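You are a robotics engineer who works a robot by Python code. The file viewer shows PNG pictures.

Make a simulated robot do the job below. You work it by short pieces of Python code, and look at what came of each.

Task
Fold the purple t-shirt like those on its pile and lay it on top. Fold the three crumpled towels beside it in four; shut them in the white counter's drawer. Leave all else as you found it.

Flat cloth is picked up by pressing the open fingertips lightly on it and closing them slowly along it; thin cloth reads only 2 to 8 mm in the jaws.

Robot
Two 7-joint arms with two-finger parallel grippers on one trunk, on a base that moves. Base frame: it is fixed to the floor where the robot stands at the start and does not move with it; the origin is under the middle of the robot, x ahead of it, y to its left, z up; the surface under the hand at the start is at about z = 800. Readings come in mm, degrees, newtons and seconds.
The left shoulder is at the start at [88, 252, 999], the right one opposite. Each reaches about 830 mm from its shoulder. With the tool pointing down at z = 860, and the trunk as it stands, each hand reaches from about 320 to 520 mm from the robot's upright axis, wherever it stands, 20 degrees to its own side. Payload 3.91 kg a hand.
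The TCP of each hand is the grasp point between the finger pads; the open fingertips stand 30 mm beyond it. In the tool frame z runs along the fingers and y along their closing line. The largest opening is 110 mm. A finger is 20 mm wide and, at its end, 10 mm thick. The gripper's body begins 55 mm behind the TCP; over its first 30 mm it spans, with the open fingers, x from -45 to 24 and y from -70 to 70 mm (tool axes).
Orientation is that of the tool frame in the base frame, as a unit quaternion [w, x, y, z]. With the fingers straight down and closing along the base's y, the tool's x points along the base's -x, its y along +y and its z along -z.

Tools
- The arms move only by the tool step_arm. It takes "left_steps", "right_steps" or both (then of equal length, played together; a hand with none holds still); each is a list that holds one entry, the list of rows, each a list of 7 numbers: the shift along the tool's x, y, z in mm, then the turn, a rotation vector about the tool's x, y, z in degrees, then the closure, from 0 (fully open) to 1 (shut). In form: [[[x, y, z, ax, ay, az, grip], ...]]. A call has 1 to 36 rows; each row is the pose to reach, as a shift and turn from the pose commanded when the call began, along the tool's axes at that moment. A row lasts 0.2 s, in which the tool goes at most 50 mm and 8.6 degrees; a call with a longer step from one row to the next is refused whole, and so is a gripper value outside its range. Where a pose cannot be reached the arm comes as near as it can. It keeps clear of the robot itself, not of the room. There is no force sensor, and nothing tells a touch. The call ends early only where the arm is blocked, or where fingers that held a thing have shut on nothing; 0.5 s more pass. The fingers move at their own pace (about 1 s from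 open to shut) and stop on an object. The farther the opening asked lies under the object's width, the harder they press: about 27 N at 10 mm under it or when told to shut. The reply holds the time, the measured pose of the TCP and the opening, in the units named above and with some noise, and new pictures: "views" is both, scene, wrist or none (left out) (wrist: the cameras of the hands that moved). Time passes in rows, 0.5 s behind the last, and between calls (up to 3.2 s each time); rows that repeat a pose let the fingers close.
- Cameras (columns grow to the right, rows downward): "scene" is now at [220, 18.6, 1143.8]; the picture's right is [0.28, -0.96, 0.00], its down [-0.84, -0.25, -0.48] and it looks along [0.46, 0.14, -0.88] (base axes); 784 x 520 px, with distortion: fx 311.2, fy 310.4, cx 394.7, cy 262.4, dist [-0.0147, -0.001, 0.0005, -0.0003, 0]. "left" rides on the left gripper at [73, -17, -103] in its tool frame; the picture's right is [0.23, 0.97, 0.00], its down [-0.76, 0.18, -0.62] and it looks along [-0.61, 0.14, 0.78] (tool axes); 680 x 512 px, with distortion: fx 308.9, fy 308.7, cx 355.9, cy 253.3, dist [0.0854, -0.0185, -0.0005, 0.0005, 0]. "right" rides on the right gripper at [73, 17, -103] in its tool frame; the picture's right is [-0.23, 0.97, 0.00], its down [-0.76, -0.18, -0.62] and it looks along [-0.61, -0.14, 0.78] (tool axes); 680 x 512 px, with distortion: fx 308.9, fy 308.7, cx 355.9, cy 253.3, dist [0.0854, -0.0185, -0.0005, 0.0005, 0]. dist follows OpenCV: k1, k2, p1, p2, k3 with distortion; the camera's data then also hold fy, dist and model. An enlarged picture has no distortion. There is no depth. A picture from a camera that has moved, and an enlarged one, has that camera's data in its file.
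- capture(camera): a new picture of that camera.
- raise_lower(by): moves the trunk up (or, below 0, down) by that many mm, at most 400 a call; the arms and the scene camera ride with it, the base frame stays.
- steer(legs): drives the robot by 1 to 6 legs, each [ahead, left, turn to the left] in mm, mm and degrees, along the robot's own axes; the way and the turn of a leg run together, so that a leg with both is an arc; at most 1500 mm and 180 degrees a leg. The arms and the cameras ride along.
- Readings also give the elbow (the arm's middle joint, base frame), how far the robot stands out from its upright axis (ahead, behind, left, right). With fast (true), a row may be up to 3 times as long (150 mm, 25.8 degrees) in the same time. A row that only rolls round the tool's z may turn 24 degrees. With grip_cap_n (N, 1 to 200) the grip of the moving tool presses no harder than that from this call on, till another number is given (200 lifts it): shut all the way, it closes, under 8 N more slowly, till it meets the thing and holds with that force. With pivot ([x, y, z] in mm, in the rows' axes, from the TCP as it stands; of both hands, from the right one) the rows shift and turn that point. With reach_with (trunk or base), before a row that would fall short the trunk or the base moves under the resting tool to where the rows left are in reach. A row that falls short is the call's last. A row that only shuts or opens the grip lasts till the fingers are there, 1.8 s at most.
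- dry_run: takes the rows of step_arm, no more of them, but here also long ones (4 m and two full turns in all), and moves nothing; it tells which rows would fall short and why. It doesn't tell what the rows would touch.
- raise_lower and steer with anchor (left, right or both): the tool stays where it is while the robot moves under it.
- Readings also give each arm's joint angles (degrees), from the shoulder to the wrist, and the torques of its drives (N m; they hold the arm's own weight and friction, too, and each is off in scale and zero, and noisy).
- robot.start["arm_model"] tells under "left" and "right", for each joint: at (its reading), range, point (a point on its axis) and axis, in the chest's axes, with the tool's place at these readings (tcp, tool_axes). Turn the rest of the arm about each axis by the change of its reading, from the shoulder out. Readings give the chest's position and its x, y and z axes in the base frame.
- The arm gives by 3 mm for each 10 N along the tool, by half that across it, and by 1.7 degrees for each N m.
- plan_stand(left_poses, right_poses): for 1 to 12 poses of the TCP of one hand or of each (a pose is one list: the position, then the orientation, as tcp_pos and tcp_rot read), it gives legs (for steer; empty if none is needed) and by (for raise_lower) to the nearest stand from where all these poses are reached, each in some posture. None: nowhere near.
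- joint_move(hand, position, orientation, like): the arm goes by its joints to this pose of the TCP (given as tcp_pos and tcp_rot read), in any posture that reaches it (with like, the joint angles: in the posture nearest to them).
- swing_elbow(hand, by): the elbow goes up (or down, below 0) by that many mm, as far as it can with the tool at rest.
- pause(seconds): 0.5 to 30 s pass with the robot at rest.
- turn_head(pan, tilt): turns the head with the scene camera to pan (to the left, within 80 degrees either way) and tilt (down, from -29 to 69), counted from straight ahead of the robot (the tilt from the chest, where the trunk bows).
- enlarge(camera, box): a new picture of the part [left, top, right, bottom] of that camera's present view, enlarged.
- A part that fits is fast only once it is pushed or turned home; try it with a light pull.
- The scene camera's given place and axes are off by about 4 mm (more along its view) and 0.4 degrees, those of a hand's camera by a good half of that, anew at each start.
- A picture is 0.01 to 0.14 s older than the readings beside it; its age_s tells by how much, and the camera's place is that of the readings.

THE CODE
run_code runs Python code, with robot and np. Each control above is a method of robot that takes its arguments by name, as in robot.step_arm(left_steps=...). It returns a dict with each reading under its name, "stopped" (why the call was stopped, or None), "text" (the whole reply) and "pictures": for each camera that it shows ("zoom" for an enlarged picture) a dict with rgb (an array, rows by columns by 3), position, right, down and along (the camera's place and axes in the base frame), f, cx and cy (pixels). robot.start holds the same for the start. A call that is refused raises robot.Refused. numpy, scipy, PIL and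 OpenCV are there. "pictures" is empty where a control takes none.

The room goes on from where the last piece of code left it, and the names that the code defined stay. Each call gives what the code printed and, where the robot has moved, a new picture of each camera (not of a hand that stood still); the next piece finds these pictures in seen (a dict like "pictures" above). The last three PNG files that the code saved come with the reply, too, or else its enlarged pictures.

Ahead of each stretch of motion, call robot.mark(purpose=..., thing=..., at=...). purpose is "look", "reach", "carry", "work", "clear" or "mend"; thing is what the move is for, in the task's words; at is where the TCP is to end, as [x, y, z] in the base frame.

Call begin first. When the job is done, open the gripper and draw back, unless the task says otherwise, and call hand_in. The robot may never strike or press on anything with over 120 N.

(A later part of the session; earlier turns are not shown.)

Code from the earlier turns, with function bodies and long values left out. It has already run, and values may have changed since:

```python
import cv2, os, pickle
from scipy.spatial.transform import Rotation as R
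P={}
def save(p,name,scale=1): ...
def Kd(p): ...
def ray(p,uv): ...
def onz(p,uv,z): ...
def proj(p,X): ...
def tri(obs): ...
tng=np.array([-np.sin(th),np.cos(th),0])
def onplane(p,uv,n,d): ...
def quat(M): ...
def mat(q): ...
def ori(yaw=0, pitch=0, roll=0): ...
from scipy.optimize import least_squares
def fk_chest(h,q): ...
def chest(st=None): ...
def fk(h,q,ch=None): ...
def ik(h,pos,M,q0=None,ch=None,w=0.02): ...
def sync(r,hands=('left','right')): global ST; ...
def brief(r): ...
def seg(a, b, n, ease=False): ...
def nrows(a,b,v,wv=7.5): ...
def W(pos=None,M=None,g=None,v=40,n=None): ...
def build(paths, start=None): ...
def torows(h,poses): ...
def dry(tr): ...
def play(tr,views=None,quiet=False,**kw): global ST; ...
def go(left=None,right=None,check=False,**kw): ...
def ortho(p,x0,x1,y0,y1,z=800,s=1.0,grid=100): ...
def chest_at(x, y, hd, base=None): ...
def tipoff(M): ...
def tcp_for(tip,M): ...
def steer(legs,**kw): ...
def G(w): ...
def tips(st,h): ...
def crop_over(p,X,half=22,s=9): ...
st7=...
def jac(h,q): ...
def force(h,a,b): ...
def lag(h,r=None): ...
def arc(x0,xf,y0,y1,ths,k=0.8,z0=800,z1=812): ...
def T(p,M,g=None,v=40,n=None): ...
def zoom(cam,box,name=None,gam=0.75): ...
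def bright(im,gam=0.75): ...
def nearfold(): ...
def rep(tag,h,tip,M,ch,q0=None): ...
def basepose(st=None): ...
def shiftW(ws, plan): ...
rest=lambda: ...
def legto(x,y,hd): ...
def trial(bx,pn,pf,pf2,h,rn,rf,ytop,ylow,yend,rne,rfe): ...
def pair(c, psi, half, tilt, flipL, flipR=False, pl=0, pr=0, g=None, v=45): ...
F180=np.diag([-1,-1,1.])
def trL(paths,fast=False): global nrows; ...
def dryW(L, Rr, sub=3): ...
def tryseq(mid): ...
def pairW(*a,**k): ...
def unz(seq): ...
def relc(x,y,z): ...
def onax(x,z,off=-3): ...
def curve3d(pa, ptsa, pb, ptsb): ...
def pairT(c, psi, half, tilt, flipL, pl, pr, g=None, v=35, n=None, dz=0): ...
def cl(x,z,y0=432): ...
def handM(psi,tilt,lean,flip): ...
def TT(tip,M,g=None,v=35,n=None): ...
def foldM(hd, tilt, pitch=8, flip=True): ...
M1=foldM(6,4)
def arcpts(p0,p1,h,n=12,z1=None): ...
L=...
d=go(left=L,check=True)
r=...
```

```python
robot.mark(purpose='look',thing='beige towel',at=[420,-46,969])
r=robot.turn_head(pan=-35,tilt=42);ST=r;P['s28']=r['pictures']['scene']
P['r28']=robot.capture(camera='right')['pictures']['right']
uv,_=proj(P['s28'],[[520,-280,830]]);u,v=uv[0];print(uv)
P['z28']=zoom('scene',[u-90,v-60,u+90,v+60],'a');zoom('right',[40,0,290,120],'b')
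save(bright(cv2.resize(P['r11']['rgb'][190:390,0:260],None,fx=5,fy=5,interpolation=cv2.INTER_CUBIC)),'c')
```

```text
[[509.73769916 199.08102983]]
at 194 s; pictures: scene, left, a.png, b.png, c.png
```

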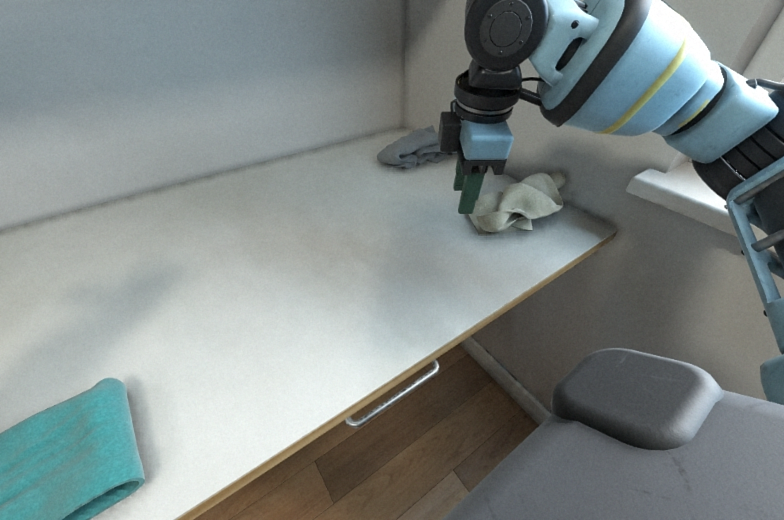

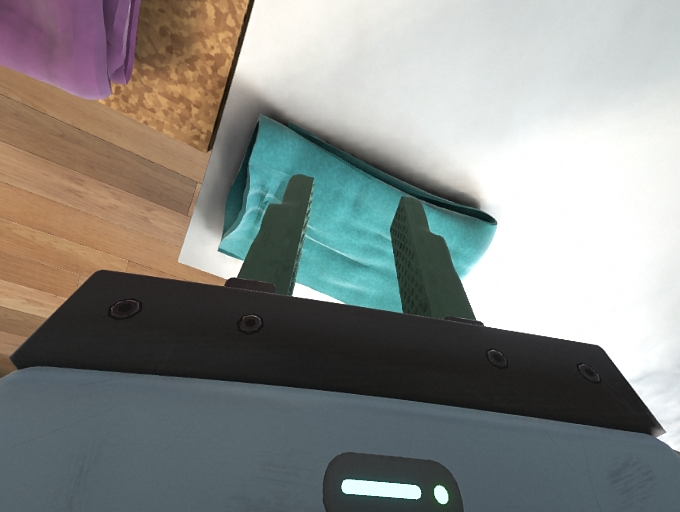

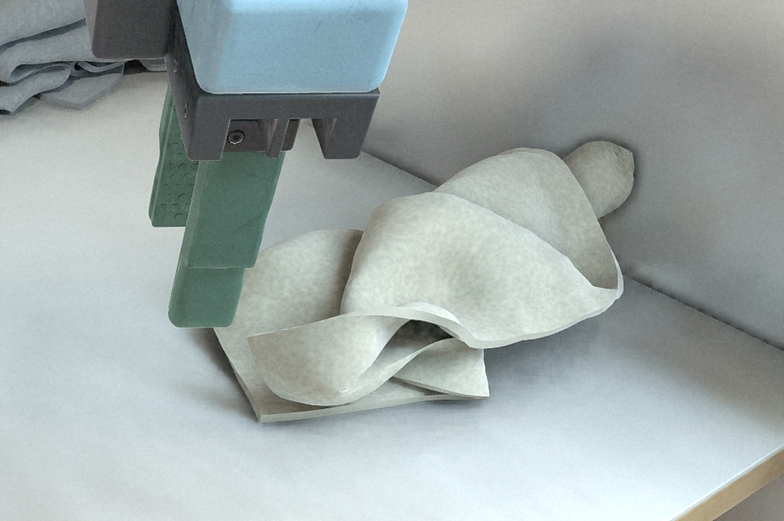

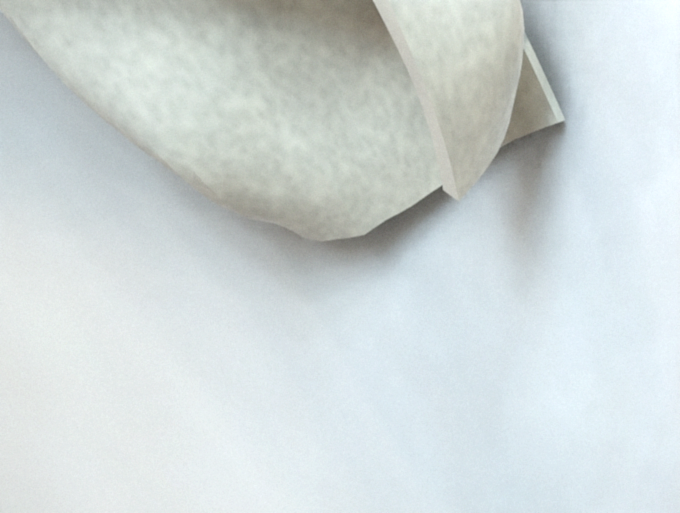

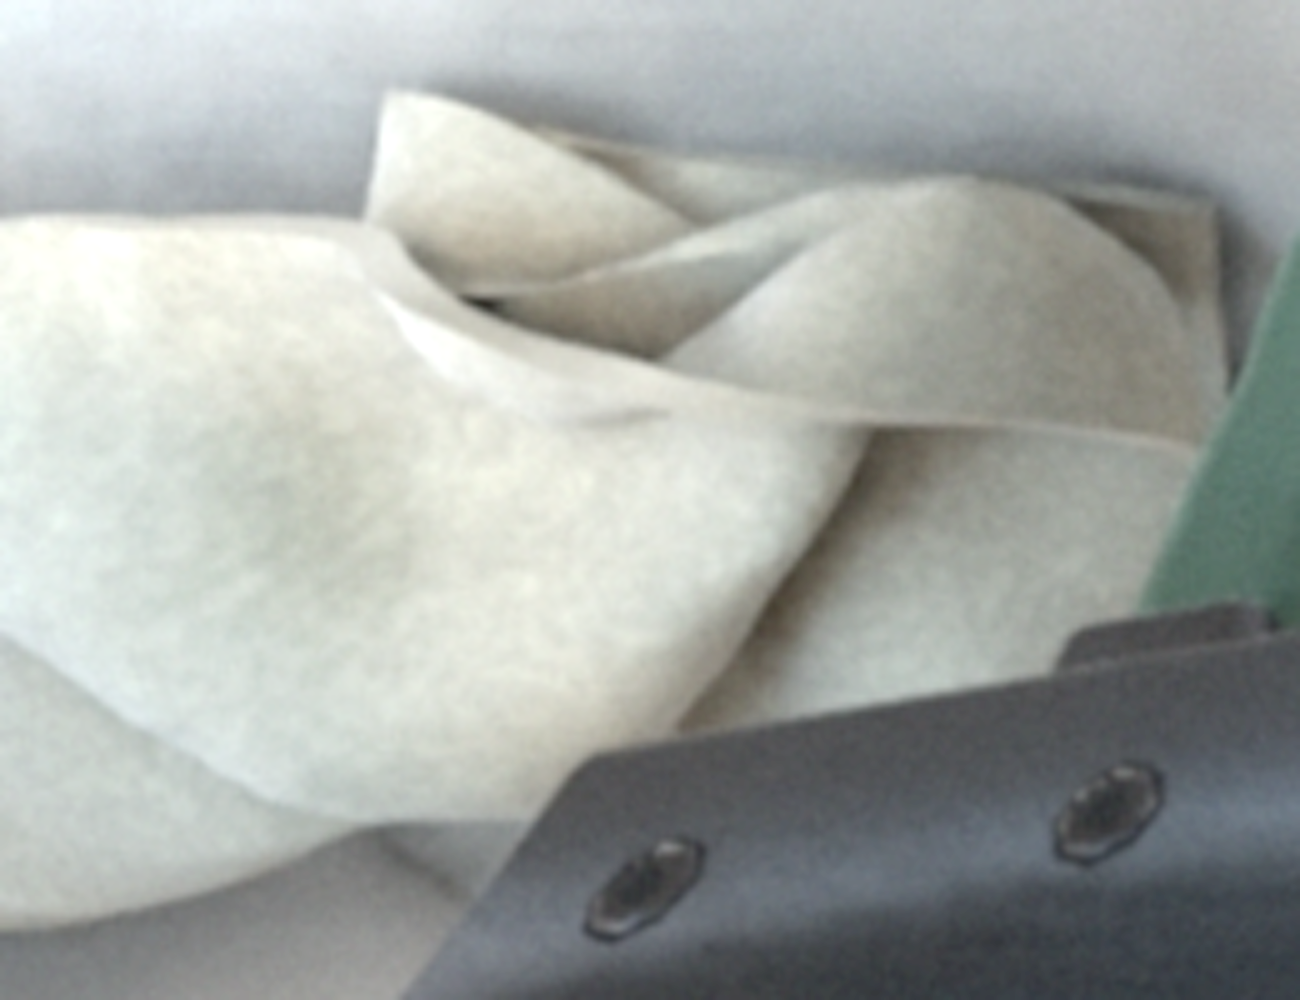

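```python
z=P['z28']
print('P1',tri([(z,(248,336)),(P['s3'],(338,298.5+0)),]) )
zb=robot.enlarge(camera='right',box=[40,0,290,120])['pictures']['zoom']
print('P1',tri([(z,(248,336)),(zb,(457,199))]),'P2',tri([(z,(260,418)),(zb,(564,121))]))
print('top edge',curve3d(z,[(248,336),(280,328),(310,321),(340,315)],zb,[(457,199),(445,170),(420,100),(378,0)]))
print('side edge',curve3d(z,[(252,352),(262,375),(277,395)],zb,[(457,199),(485,170),(505,135),(520,80),(523,20)]))
print('P3',tri([(z,(488,397)),(P['r11'],(78,208.5))]), 'P1',tri([(z,(340,315)),(P['r11'],(172,274))]))
print('sill',tri([(P['s28'],(634,177)),(P['s3'],(517,268))]))
wy=np.array([343.7,-417.7,0])@tng;print(wy,onplane(P['s28'],[(650,169),(700,153)],tng,wy),onplane(P['s28'],[(634,177),(627,191)],tng,wy+50))
```

```text
P1 (array([ 546.4, -211.2,  797.9]), [4.7, 4.7])
P1 (array([ 482.5, -151.1,  847.4]), [3.7, 3.7]) P2 (array([ 463.8, -149.3,  815.1]), [3.6, 3.6])
top edge [[ 4.881e+02 -1.522e+02  8.464e+02  3.410e+01]
 [ 4.693e+02 -1.502e+02  8.619e+02  1.000e-01]
 [ 4.601e+02 -1.571e+02  8.683e+02  2.100e+00]
 [ 4.507e+02 -1.635e+02  8.745e+02  4.000e-01]]
side edge [[ 4.867e+02 -1.554e+02  8.375e+02  8.200e+00]
 [ 4.784e+02 -1.558e+02  8.297e+02  7.000e-01]
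 [ 4.693e+02 -1.581e+02  8.234e+02  8.000e-01]]
P3 (array([ 411.9, -224.3,  832.9]), [1.7, 1.7]) P1 (array([ 431.4, -141.8,  892.1]), [1.7, 1.7])
sill (array([ 328.6, -312. ,  957.8]), [0.7, 0.7])
-442.83726457237213 [[ 349.9 -417.2  938.3]
 [ 298.6 -421.2  985.9]] [[ 349.1 -367.1  935.4]
 [ 348.2 -367.2  908.8]]
at 194 s; pictures: 272_zoom.png
```

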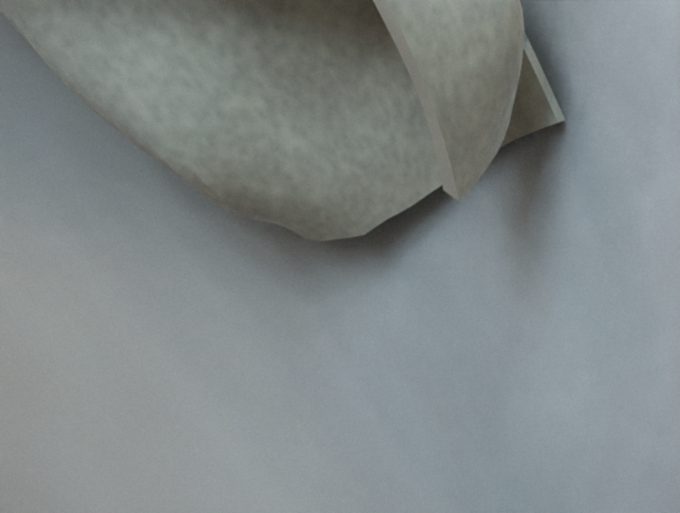

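```python
st8={'left_tcp_pos':[964.0,448.6,863.8],'left_tcp_rot':quat(ori(0,40)),'left_width':49.7,'right_tcp_pos':[866.3,-28.3,864.8],'right_tcp_rot':quat(ori(0,30)),'right_width':50.3}
OBS=[]
for p,st,dl in((P['s0'],robot.start,[(-5.3,-.9),(-5.5,.7),(1.2,-7.9),(0,-6.4)]),(P['s7'],st7,[(-4.1,-3.7),(-4.3,-1.8),(-.3,-6.2),(-1.1,-5.2)]),(P['s8'],st8,[(-2.1,-2.8),None,(1.8,-6.4),(1.1,-6.0)])):
    Xs=[X for h in('left','right') for X in tips(st,h)]
    for X,dd in zip(Xs,dl):
        if dd is None: continue
        Xc=X[:2].mean(0);uv,_=proj(p,Xc);OBS.append((p,Xc,uv[0]+np.array(dd)+[0,0.8]))
def corr(p,x):
    B=np.stack([p['right'],p['down'],p['along']],1);B2=B@R.from_rotvec(np.radians(x[:3])).as_matrix();q=dict(p)
    q['right'],q['down'],q['along']=B2.T;q['position']=p['position']+B@x[3:6];return q
# table points seen by head and wrist cameras (z about 803)
for p,uv,pw,uw,zz in((P['s8'],(585,170),P['r8'],(291,149),803),(P['s8'],(311,132),P['l8'],(378,171),803),(P['s7'],(344,428),P['l0'],(406,200),803),(P['s7'],(358,481),P['l0'],(400,136),803),(P['s0'],(191,224),P['l0'],(406,200),803),(P['s7'],(27,423),P['l5'],(511,91),799),(P['s5'],(371,343),P['l5'],(511,91),799),(P['s11'],(369,366),P['l11'],(146,105),803),(P['s26'],(480,287),P['l26'],(343,281),803)):
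    OBS.append((p,onz(pw,[uw],zz)[0],np.array(uv,float)))
def res(x):
    o=[]
    for p,X,uv in OBS:
        q,zz=proj(corr(p,x),X);o+=list((q[0]-uv)*zz[0]/311/3.0)
    return np.r_[o,x[:3]/0.4,x[3:5]/4,x[5]/7]
sol=least_squares(res,np.zeros(6));HC=sol.x;print(HC.round(2),(res(np.zeros(6))[:-6]*3).std(),(sol.fun[:-6]*3).std());print((sol.fun[:-6]*3).round().reshape(-1,2).T)
H=lambda p:corr(p,HC)
print('P1',tri([(H(z),(248,336)),(zb,(457,199))]),'P2',tri([(H(z),(260,418)),(zb,(564,121))]))
print('P3',tri([(H(z),(488,397)),(P['r11'],(78,208.5))]))
print('top edge',curve3d(H(z),[(280,328),(310,321),(340,315)],zb,[(457,199),(445,170),(420,100),(378,0)]))
print('side edge',curve3d(H(z),[(252,352),(262,375),(277,395)],zb,[(457,199),(485,170),(505,135),(520,80),(523,20)]))
```

```text
[-0.03 -0.42  0.58  4.18  1.99  7.12] 4.234632210218504 1.6228941085261372
[[-0. -1.  1. -1. -0. -1.  0. -1.  0.  1.  1. -5. -1. -0.  2.  1. -0.  4.
   2. -0.]
 [-1. -2.  1.  0.  0. -1.  2.  2.  0.  1.  1.  2. -4.  1.  1. -1. -2.  2.
  -2.  2.]]
P1 (array([ 486.6, -153.8,  838.7]), [2.8, 2.8]) P2 (array([ 467.2, -151.4,  806.4]), [3.3, 3.3])
P3 (array([ 416.4, -232.7,  821.7]), [1.1, 1.1])
top edge [[ 4.743e+02 -1.553e+02  8.512e+02  4.000e-01]
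 [ 4.638e+02 -1.610e+02  8.586e+02  1.400e+00]
 [ 4.555e+02 -1.688e+02  8.636e+02  8.000e-01]]
side edge [[ 4.895e+02 -1.576e+02  8.290e+02  7.000e-01]
 [ 4.813e+02 -1.580e+02  8.211e+02  6.000e-01]
 [ 4.722e+02 -1.602e+02  8.148e+02  1.700e+00]]
at 194 s; pictures: none, as the robot has not moved
```

```python
zz=H(z)
print(curve3d(zz,[(252,335),(280,328),(310,321),(340,315),(385,308),(430,310)],P['r11'],[(246,281),(210,276),(174,274),(132,266),(90,250),(76,238),(40,234)]))
print(curve3d(zz,[(262,375),(277,395),(310,405),(340,403)],P['r11'],[(240,275),(237,250),(225,237),(210,229),(195,226),(170,228)]))
for k in ('r0','r12','r13' ):
    if k in P: print(k,proj(P[k],[[487,-153,839]])[0])
save(bright(np.hstack([cv2.resize(P['r0']['rgb'][0:200,0:200],None,fx=3.5,fy=3.5,interpolation=cv2.INTER_CUBIC),cv2.resize(P['r12']['rgb'][0:200,0:200],None,fx=3.5,fy=3.5,interpolation=cv2.INTER_CUBIC)])),'a')
```

```text
[[ 4.739e+02 -1.385e+02  8.536e+02  3.000e-01]
 [ 4.619e+02 -1.413e+02  8.629e+02  4.000e-01]
 [ 4.518e+02 -1.466e+02  8.701e+02  2.000e-01]
 [ 4.447e+02 -1.554e+02  8.739e+02  4.000e-01]
 [ 4.306e+02 -1.637e+02  8.821e+02  5.000e-01]
 [ 4.160e+02 -1.718e+02  8.865e+02  3.000e-01]]
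[[ 4.802e+02 -1.568e+02  8.222e+02  2.000e-01]
 [ 4.679e+02 -1.552e+02  8.193e+02  1.000e-01]
 [ 4.517e+02 -1.589e+02  8.225e+02  1.000e-01]
 [ 4.415e+02 -1.654e+02  8.276e+02  1.000e-01]]
r0 [[105.23591272   5.39218529]]
r12 [[142.82526077  14.78393448]]
at 194 s; pictures: a.png
```

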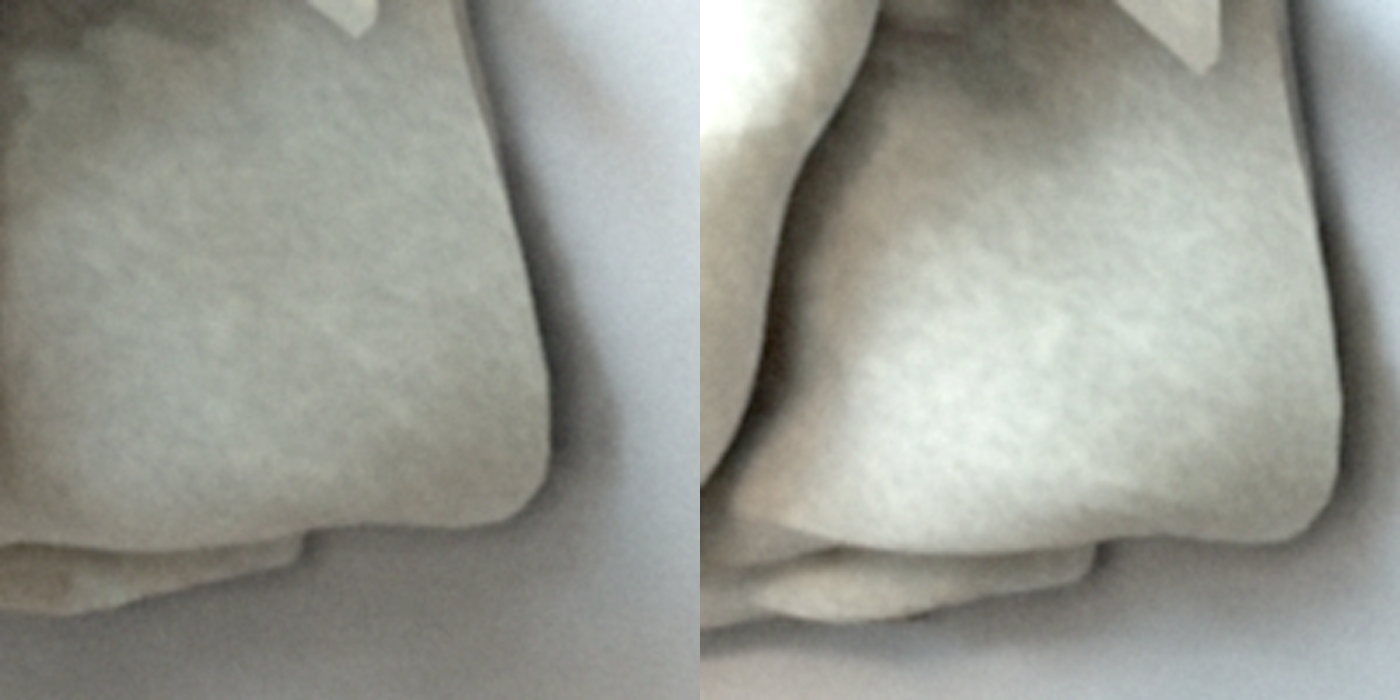

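```python
print(tri([(P['r0'],(102,11)),(P['r12'],(143,21)),(zb,(457,199))]))
robot.mark(purpose='reach',thing='beige towel, free corner',at=[478,-159,852])
MB=ori(28,0)
Rr=[T([478,-157,890],MB,G(40),v=35)]
d=go(right=Rr,check=True)
if 'every row' in d['text']:
    r=go(right=Rr,views='both');P['r29']=r['pictures']['right']
    im=bright(P['r29']['rgb']).copy()
    for X,c in(([488,-154,838],(255,0,0)),([478,-159,824],(0,0,255))):
        uv,_=proj(P['r29'],X);cv2.circle(im,tuple(uv[0].round().astype(int).tolist()),3,c,-1)
    save(im,'a',2)
```

```text
(array([ 487.7, -157.6,  833.4]), [1.5, 0.5, 1.4])
5 rows; dry: every row is in reach
t 195.5 stopped: None base [-93.4, 272.1, 4.4] chest [-25.6, 274.5, 1021.8]
  left [446.2, 589.0, 958.0] w 40.1 q [130.5, 46.5, -74.0, 95.9, 88.3, -105.8, -116.1] el [200.1, 768.1, 1042.0] tq [16.75, -0.74, 8.79, -0.85, -0.21, 0.11, 0.01]
  right [477.6, -158.0, 920.4] w 40.0 q [130.6, 66.0, -80.2, 85.6, 91.1, -104.9, -3.5] el [195.0, -254.0, 1031.0] tq [16.34, -0.21, 8.68, -1.46, -0.07, -0.66, -0.07]
at 195 s; pictures: scene, right, a.png
```

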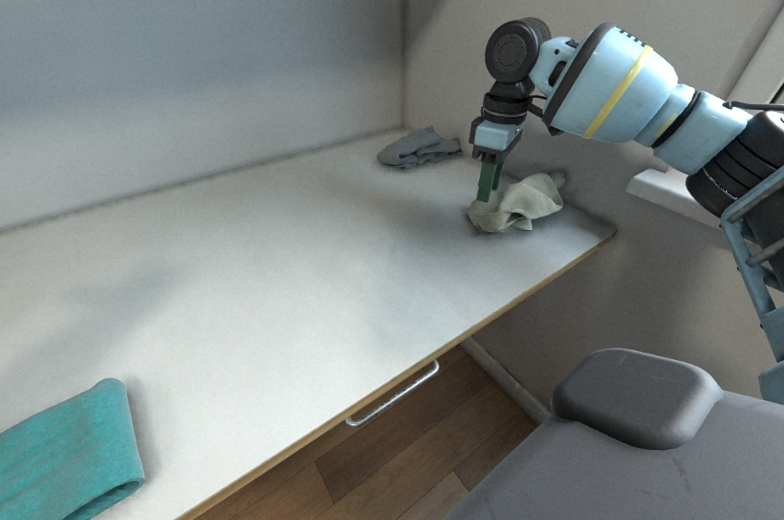

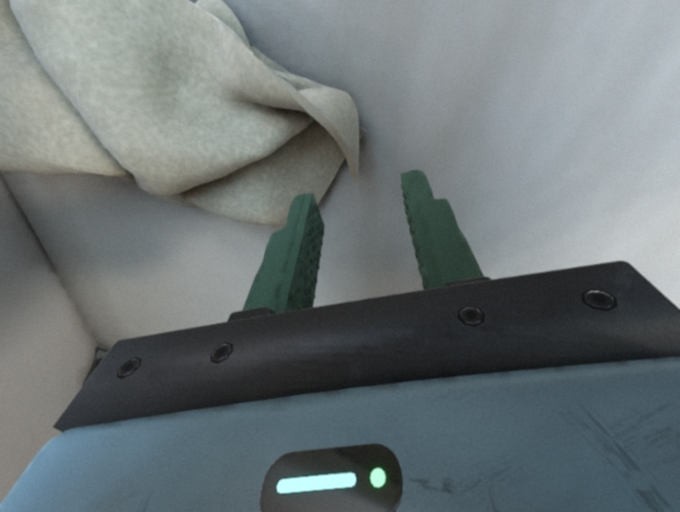

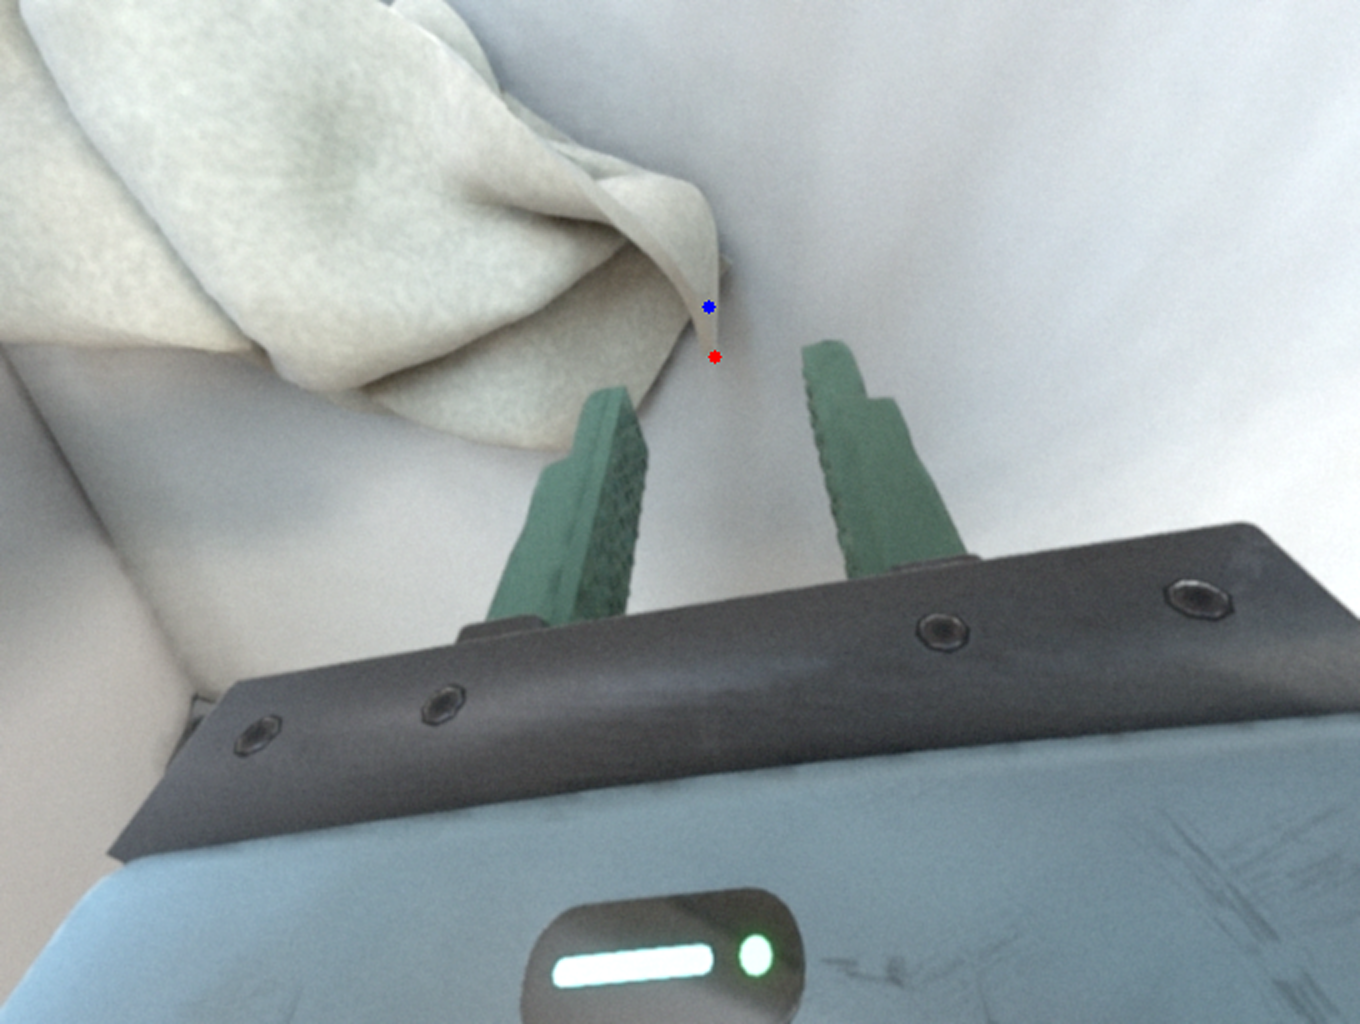

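```python
r=go(right=[T([478,-160,840],MB,v=25),T([478,-160,819],MB,v=14),W(g=1.0,n=4),W(n=2)])
robot.mark(purpose='work',thing='beige towel, open it out',at=[520,110,1180])
Rr=[T([480,-150,880],ori(26,8),v=30),T([500,-60,1020],ori(20,25),v=40),T([530,90,1160],ori(15,45),v=40)]
d=go(right=Rr,check=True)
if 'every row' in d['text'] and r['right_width']>1.5:
    r=go(right=Rr,views='both')
```

```text
t 203.2 stopped: None base [-93.4, 272.1, 4.4] chest [-25.5, 274.5, 1021.7]
  left [446.3, 588.9, 958.0] w 40.1 q [130.5, 46.5, -74.0, 95.9, 88.3, -105.9, -116.1] el [199.9, 768.0, 1041.0] tq [16.6, -0.24, 8.62, -0.75, -0.23, 0.09, -0.01]
  right [477.8, -159.4, 849.1] w 3.5 q [124.8, 68.0, -84.5, 87.9, 89.8, -95.0, -3.5] el [187.0, -260.0, 1011.9] tq [15.64, 1.68, 8.45, -1.11, -0.17, -0.5, -0.1]
14 rows; dry: every row is in reach
t 206.5 stopped: None base [-93.4, 272.1, 4.4] chest [-25.3, 274.5, 1020.9]
  left [446.3, 588.8, 958.1] w 40.1 q [130.6, 46.5, -74.0, 95.9, 88.4, -105.9, -116.1] el [199.9, 768.0, 1041.0] tq [16.22, -0.07, 8.62, -0.59, -0.22, 0.13, -0.04]
  right [516.0, 86.8, 1188.9] w 3.5 q [152.1, 42.3, -70.9, 91.5, 82.2, -91.9, 39.4] el [258.9, -158.9, 1138.1] tq [17.01, -0.58, 7.15, -2.91, -0.76, 0.16, 0.01]
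at 206 s; pictures: scene, right
```

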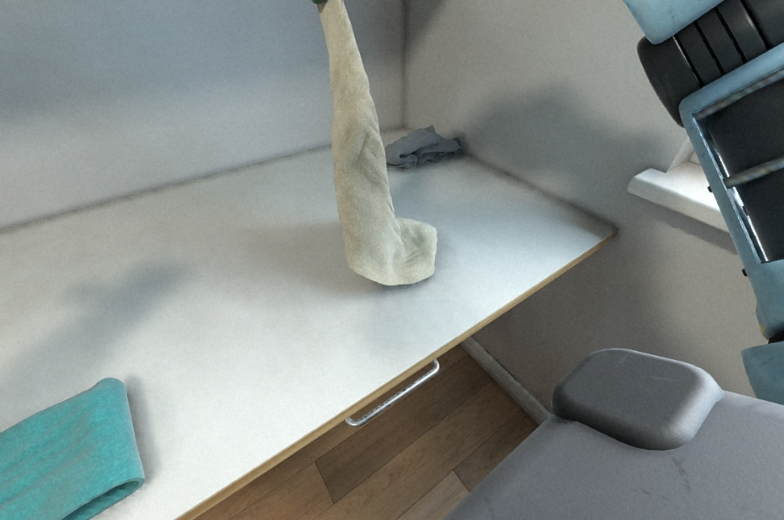

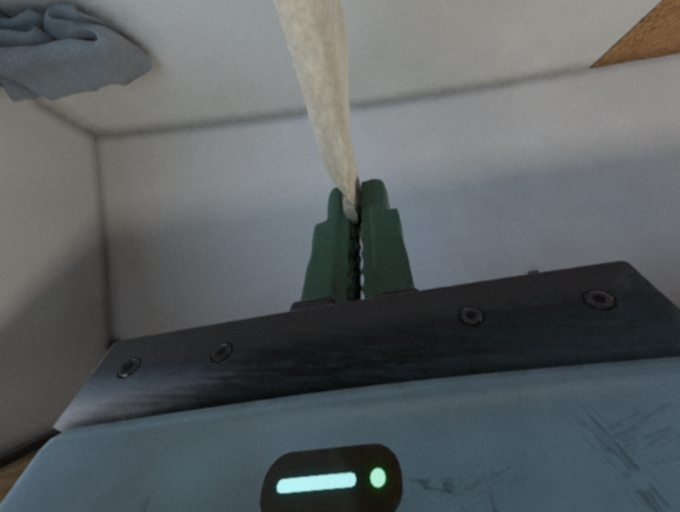

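```python
P['s30']=seen['scene']
P['l30']=robot.capture(camera='left')['pictures']['left'];save(bright(P['l30']['rgb']),'a')
P['z30']=zoom('scene',[240,90,540,300],'b')
print(onz(H(P['s30']),[(385,285),(435,275),(430,225),(350,265)],810))
```

```text
[[444.3  73.8 810. ]
 [421.4  -8.9 810. ]
 [543.7 -85.  810. ]
 [517.7 102.5 810. ]]
at 208 s; pictures: a.png, b.png
```

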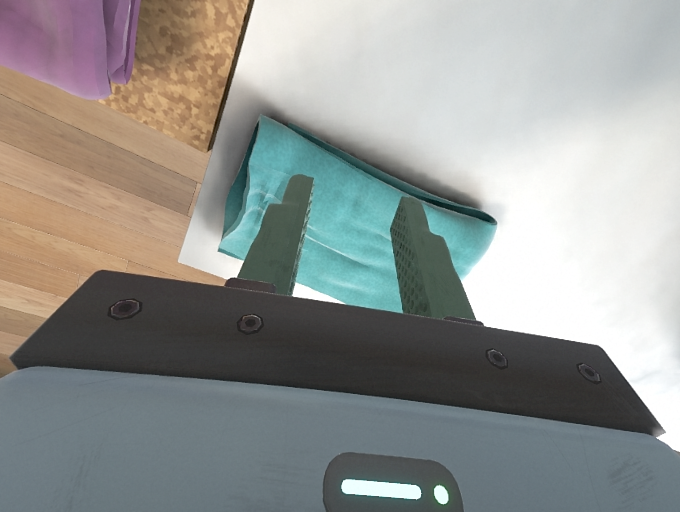

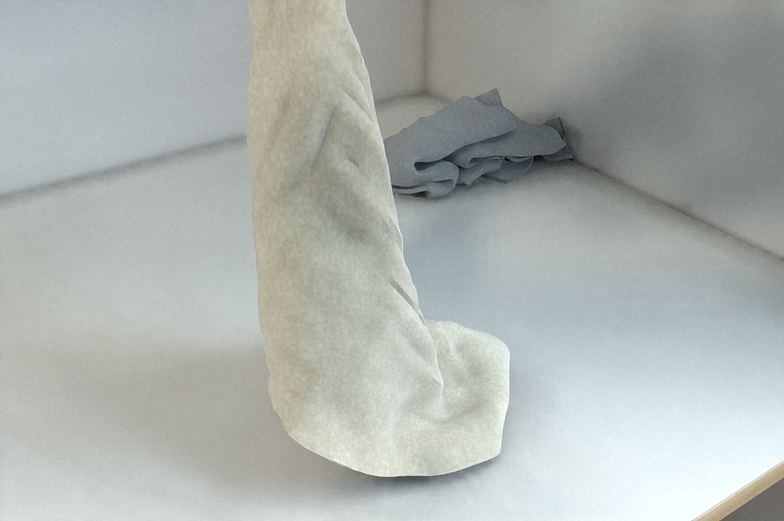

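```python
Rr=[T([490,160,1090],ori(-10,38),v=35),T([430,250,970],ori(-30,25),v=35),T([385,325,850],ori(-38,12),v=35)]
d=go(right=Rr,check=True)
if 'every row' in d['text']:
    r=go(right=Rr,views='both');P['s31']=r['pictures']['scene']
```

```text
14 rows; dry: every row is in reach
t 211.7 stopped: None base [-93.4, 272.1, 4.4] chest [-25.6, 274.4, 1021.9]
  left [446.3, 588.8, 958.0] w 40.1 q [130.5, 46.5, -74.1, 95.9, 88.3, -105.8, -116.1] el [199.9, 768.1, 1042.1] tq [16.23, -0.27, 8.51, -0.66, -0.26, 0.1, -0.02]
  right [387.7, 322.9, 881.4] w 3.4 q [135.7, 7.3, -92.0, 95.5, 91.0, -96.0, 130.0] el [339.1, 37.7, 1071.0] tq [19.11, 2.29, 9.03, -2.91, -0.35, -0.59, -0.04]
at 212 s; pictures: scene, right
```

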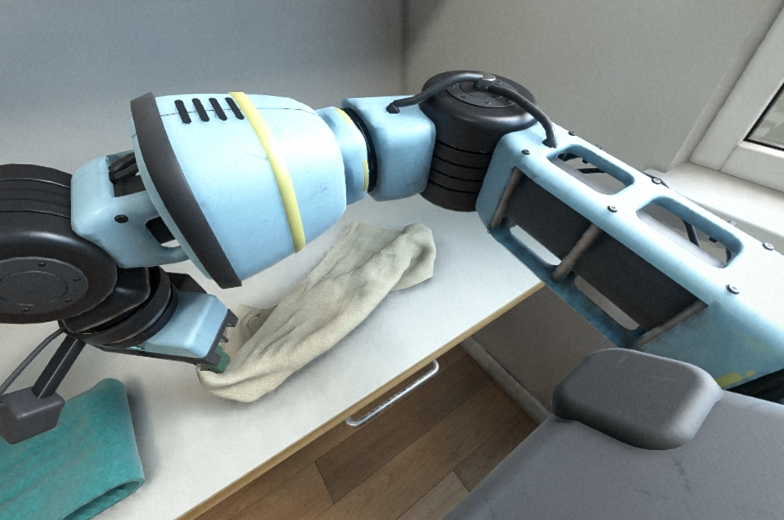

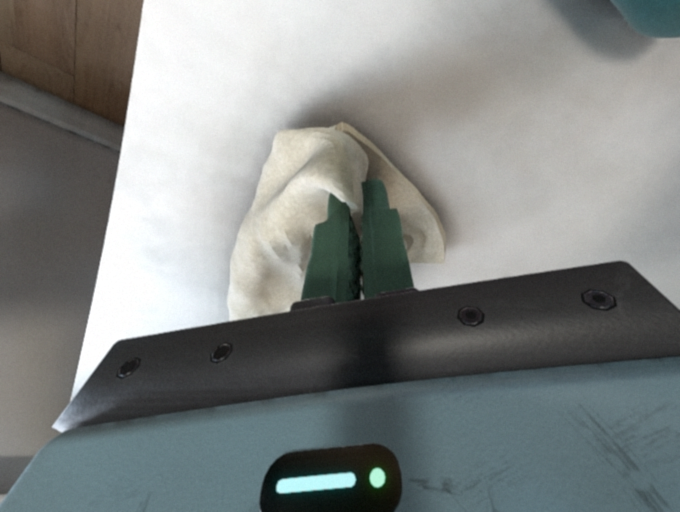

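```python
P['r31']=seen['right'];P['l31']=robot.capture(camera='left')['pictures']['left']
P['z31']=zoom('scene',[180,205,470,405],'a');P['z31r']=zoom('right',[220,110,470,320],'b')
save(bright(ortho(H(P['s31']),280,680,-120,440,808,2,20),1),'c')
```

```text
at 212 s; pictures: a.png, b.png, c.png
```

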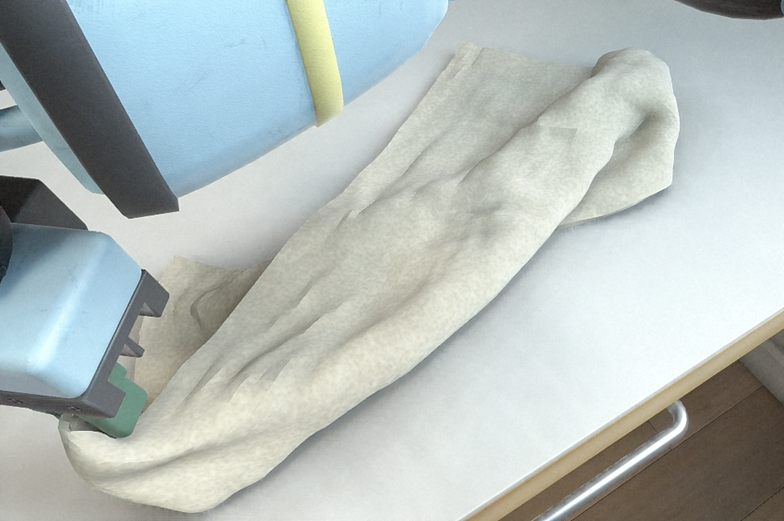

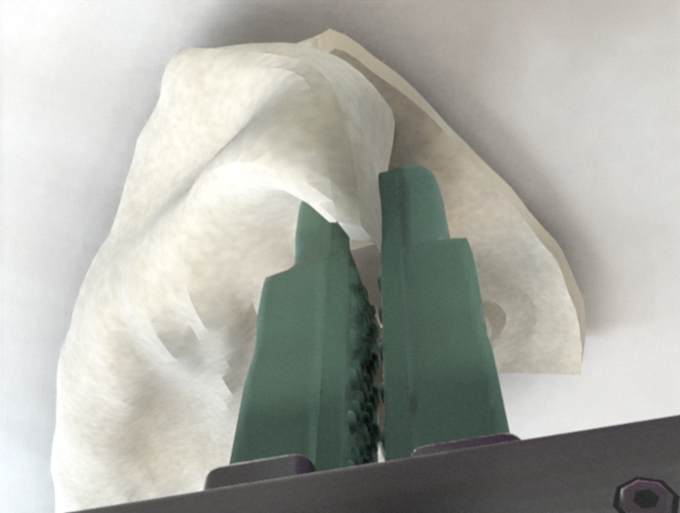

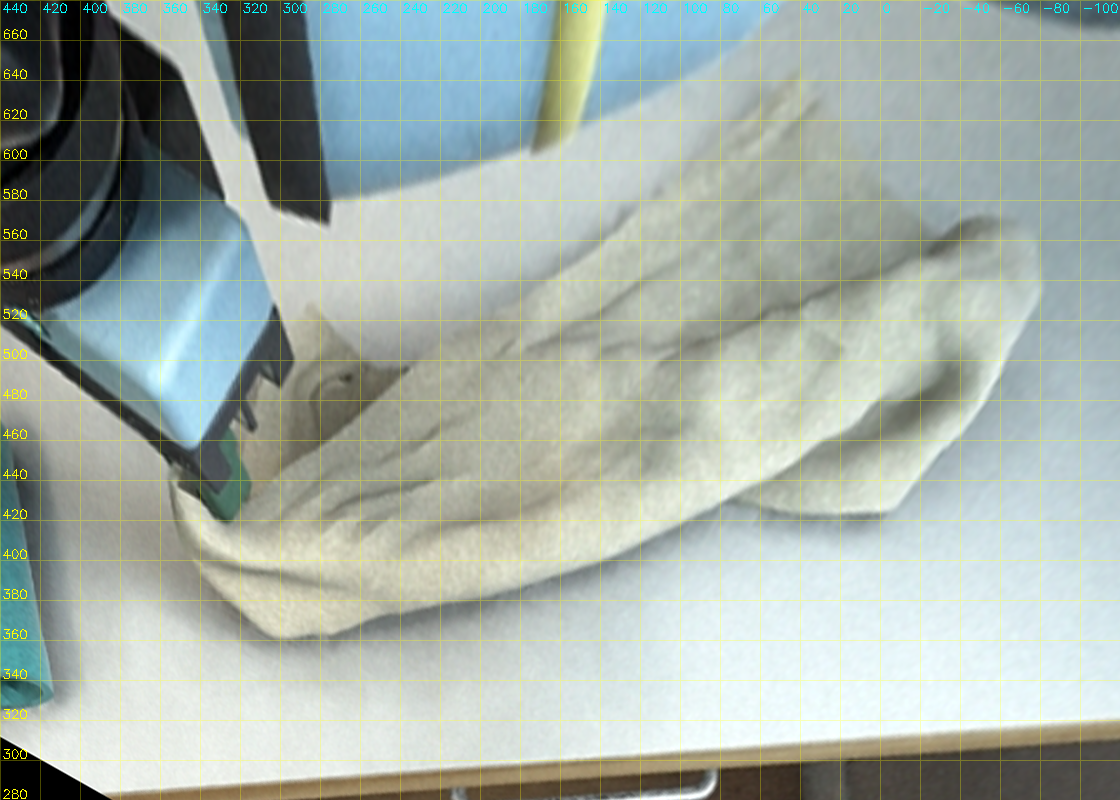

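```python
Rr=[T([392,345,848],ori(35,5),v=30),T([405,358,828],ori(108,10,25),v=30),W(g=G(34),n=3),T([415,352,885],ori(112,5,10),v=35),T([520,160,900],ori(120,0,-5),G(42),v=50)]
tr=trL({'right':Rr},fast=True);d=dry(tr)
if 'every row' in d['text']:
    r=play(tr,fast=True)
    robot.mark(purpose='look',thing='beige towel',at=[520,160,930])
    r=robot.turn_head(pan=0,tilt=52);ST=r;P['s32']=r['pictures']['scene']
    P['z32']=zoom('scene',[310,220,470,326],'a');save(bright(ortho(H(P['s32']),280,680,-120,440,808,2,20),1),'c')
```

```text
18 rows; dry: every row is in reach
t 216.3 stopped: None base [-93.4, 272.2, 4.4] chest [-25.8, 274.7, 1023.8]
  left [446.2, 589.3, 957.9] w 40.1 q [130.2, 46.6, -74.2, 96.0, 88.2, -105.6, -116.1] el [198.9, 767.9, 1042.9] tq [16.82, -0.63, 8.53, -0.71, -0.24, 0.09, -0.08]
  right [517.9, 159.0, 930.3] w 40.7 q [130.2, 29.5, -79.2, 82.7, 90.6, -99.5, -61.8] el [323.0, -88.0, 1045.0] tq [21.99, 1.15, 8.39, -1.78, -0.28, -0.52, -0.02]
at 218 s; pictures: scene, right, a.png, c.png
```

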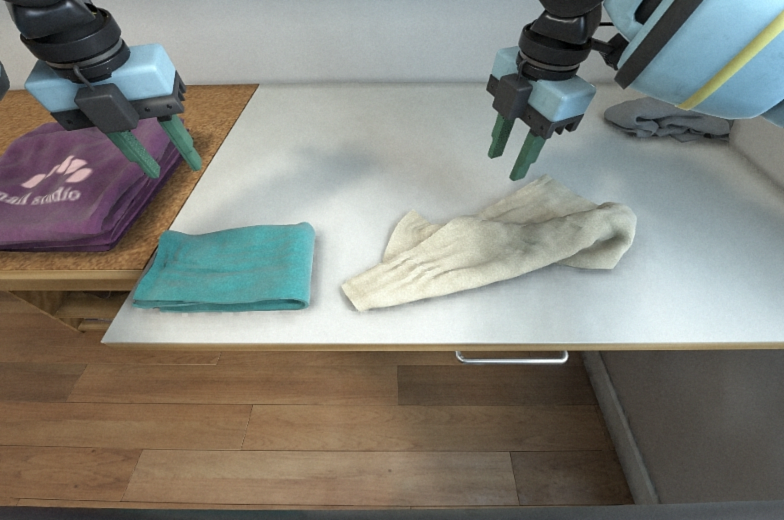

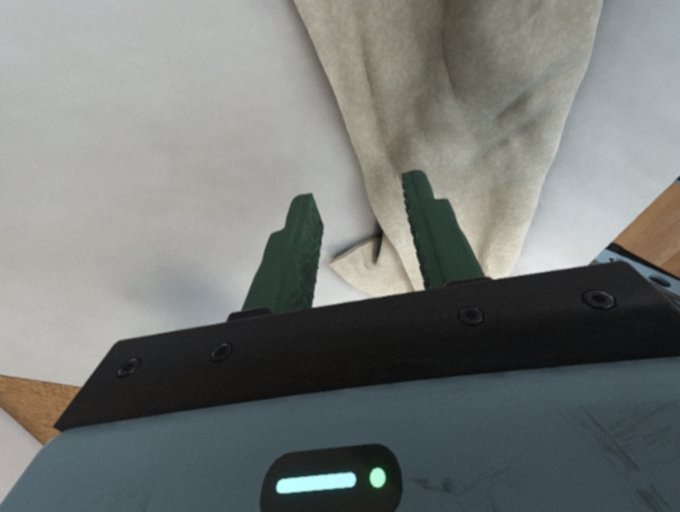

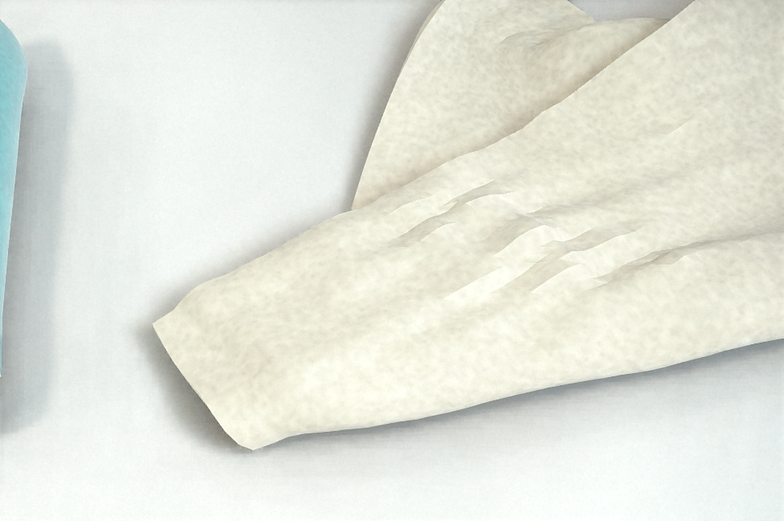

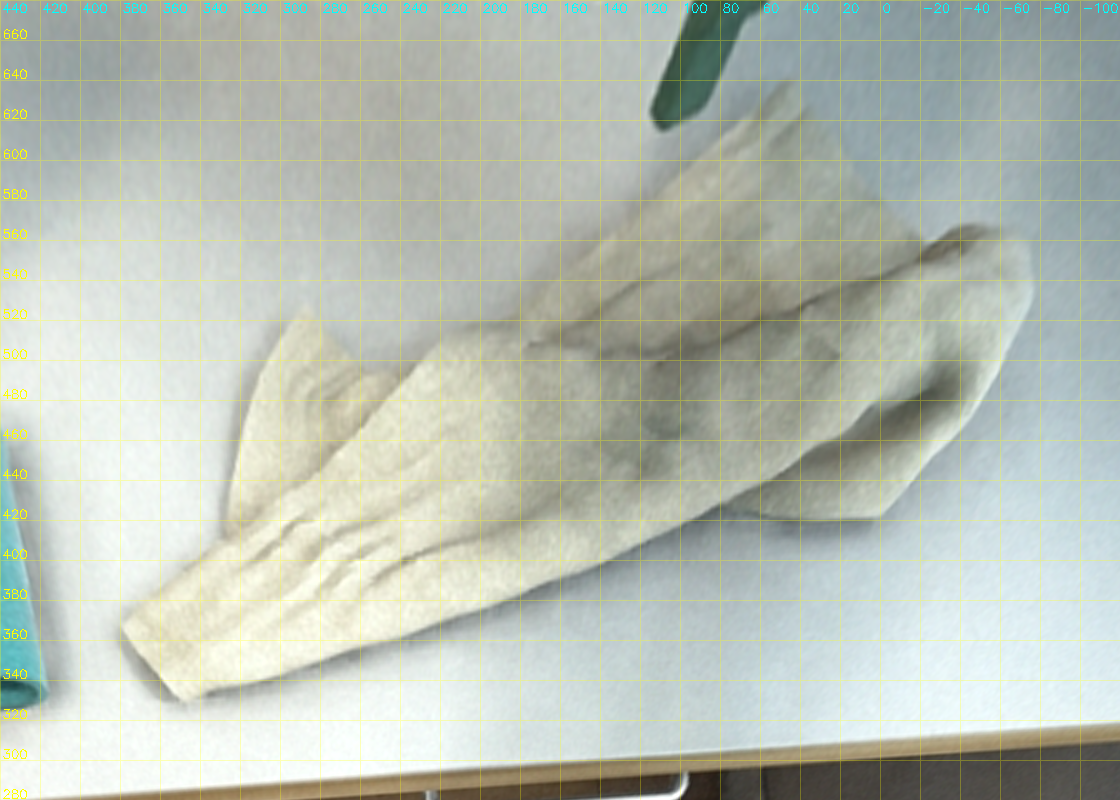

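```python
robot.mark(purpose='reach',thing='beige towel, two corners',at=[500,205,830])
r=steer([legto(35,275,4.4)])
ML=ori(-50,0);MR=ori(131,0)
L=[T([370,365,870],ML,G(32),v=50)];Rr=[T([620,50,870],MR,G(38),v=50)]
tr=trL({'left':L,'right':Rr},fast=True);d=dry(tr)
if 'every row' in d['text']:
    r=play(tr,fast=True,views='both');P['l33']=r['pictures']['left'];P['r33']=r['pictures']['right']
    save(bright(np.hstack([ortho(P['l33'],290,470,280,440,808,4,20),ortho(P['r33'],530,710,-30,130,804,4,20)]),1),'a')
    print(tri([(P['l33'],(355,150)),(H(P['z32']),(153,324))]))
```

```text
t 219.3 stopped: None base [33.9, 272.1, 4.8] chest [102.5, 277.8, 1023.7]
  left [574.6, 591.9, 957.4] w 40.1 q [130.2, 46.6, -74.2, 96.0, 88.2, -105.6, -116.1] el [327.2, 770.9, 1043.2] tq [16.43, -0.1, 8.68, -0.83, -0.21, 0.1, -0.03]
  right [646.2, 162.0, 930.0] w 40.7 q [130.2, 29.5, -79.3, 82.9, 90.4, -99.3, -61.6] el [450.9, -85.9, 1045.1] tq [21.28, 1.5, 8.4, -1.42, -0.17, -0.48, -0.09]
7 rows; dry: every row is in reach
t 221.5 stopped: None base [34.3, 272.1, 4.8] chest [102.6, 277.6, 1023.4]
  left [369.7, 364.1, 900.5] w 31.1 q [137.9, 25.7, -86.1, 129.5, 105.0, -90.1, 49.7] el [393.1, 672.1, 1083.1] tq [13.16, 0.85, 8.0, -1.96, -0.14, 0.08, -0.08]
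  right [619.5, 49.7, 900.3] w 37.7 q [127.0, 45.4, -79.4, 92.1, 92.0, -101.9, -79.1] el [410.0, -167.0, 1025.8] tq [19.97, 0.57, 8.74, -1.75, -0.17, -0.57, 0.02]
(array([358.9, 371.9, 825.7]), [4.4, 4.4])
at 222 s; pictures: scene, right, left, a.png
```

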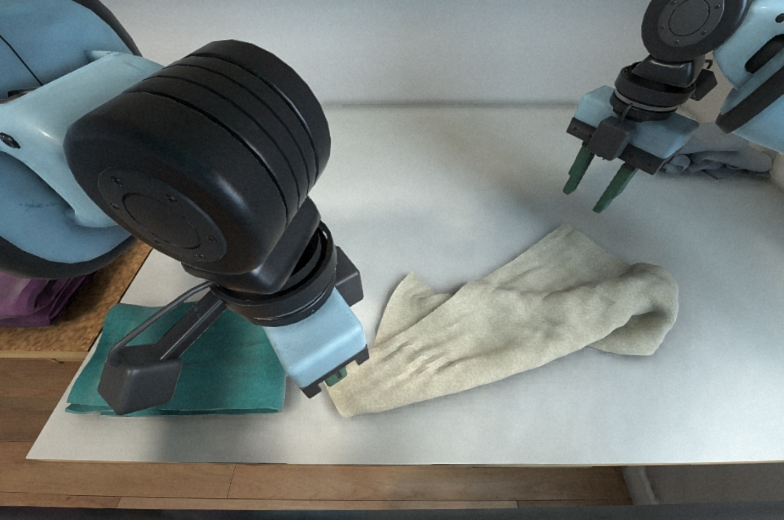

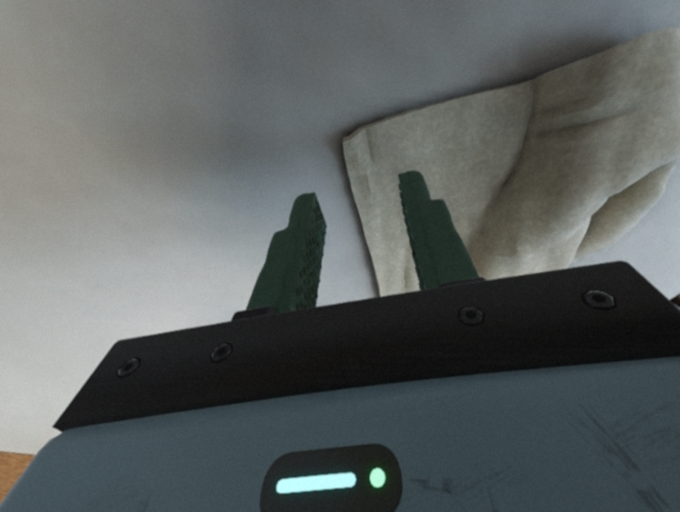

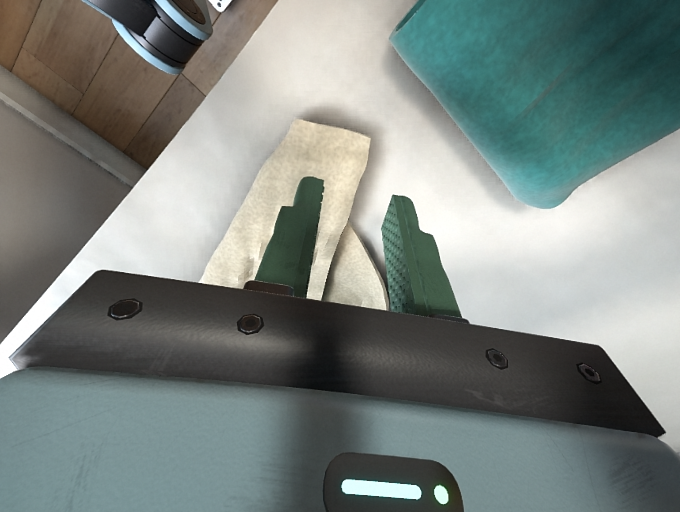

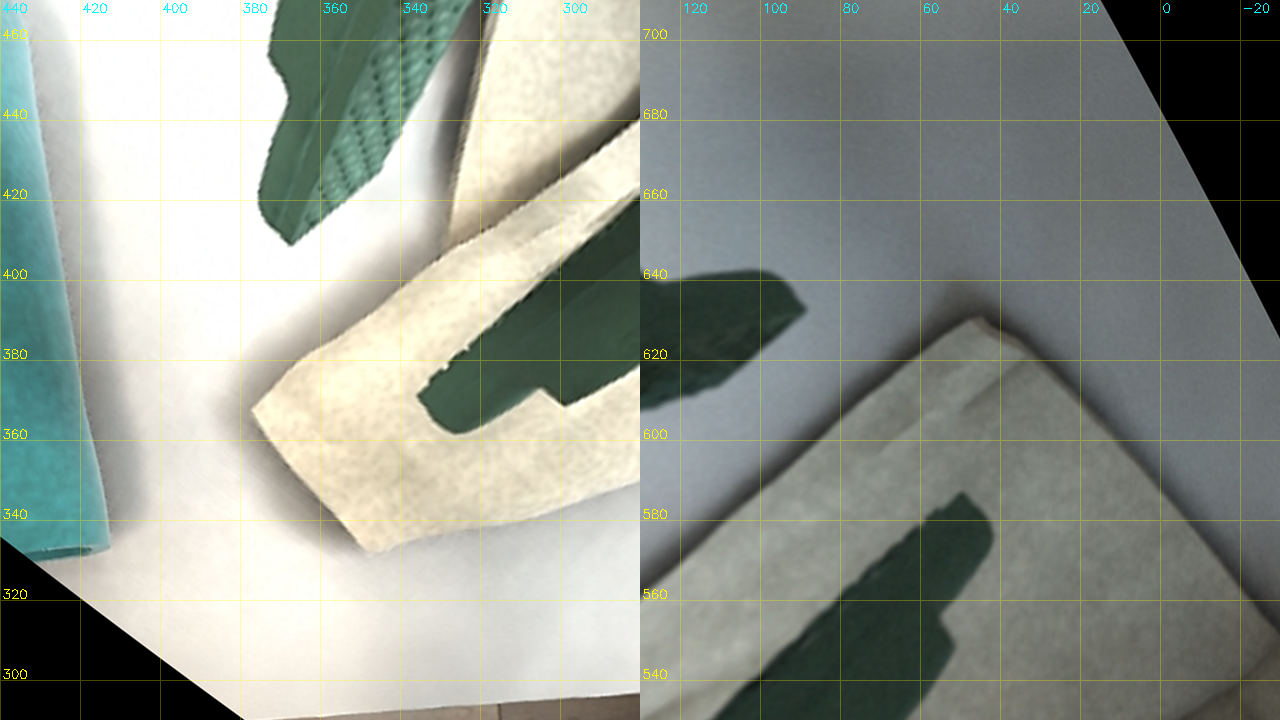

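```python
ML=ori(-53,0,-2);MR=ori(130,0,2)
tl=np.array([368,359,798.]);tr_=np.array([613,49.5,798.])
r=go(left=[T(tl+[0,0,30],ML,G(36),v=25),T(tl,ML,v=14)],right=[T(tr_+[0,0,30],MR,G(38),v=25),T(tr_,MR,v=14)],quiet=True)
for h in('left','right'): print(lag(h),tips(r,h)[:,:,2].min(1).round(1))
zoom('left',[250,110,470,275],'a');zoom('right',[250,110,470,275],'b')
```

```text
(array([ 0.4, -0.1,  3.1]), array([-0.2, -0. ,  0. ])) [801.8 800.1]
(array([-0.4, -0.1,  3. ]), array([ 0.2, -0.1, -0.1])) [800.1 801.6]
at 223 s; pictures: scene, right, left, a.png, b.png
```

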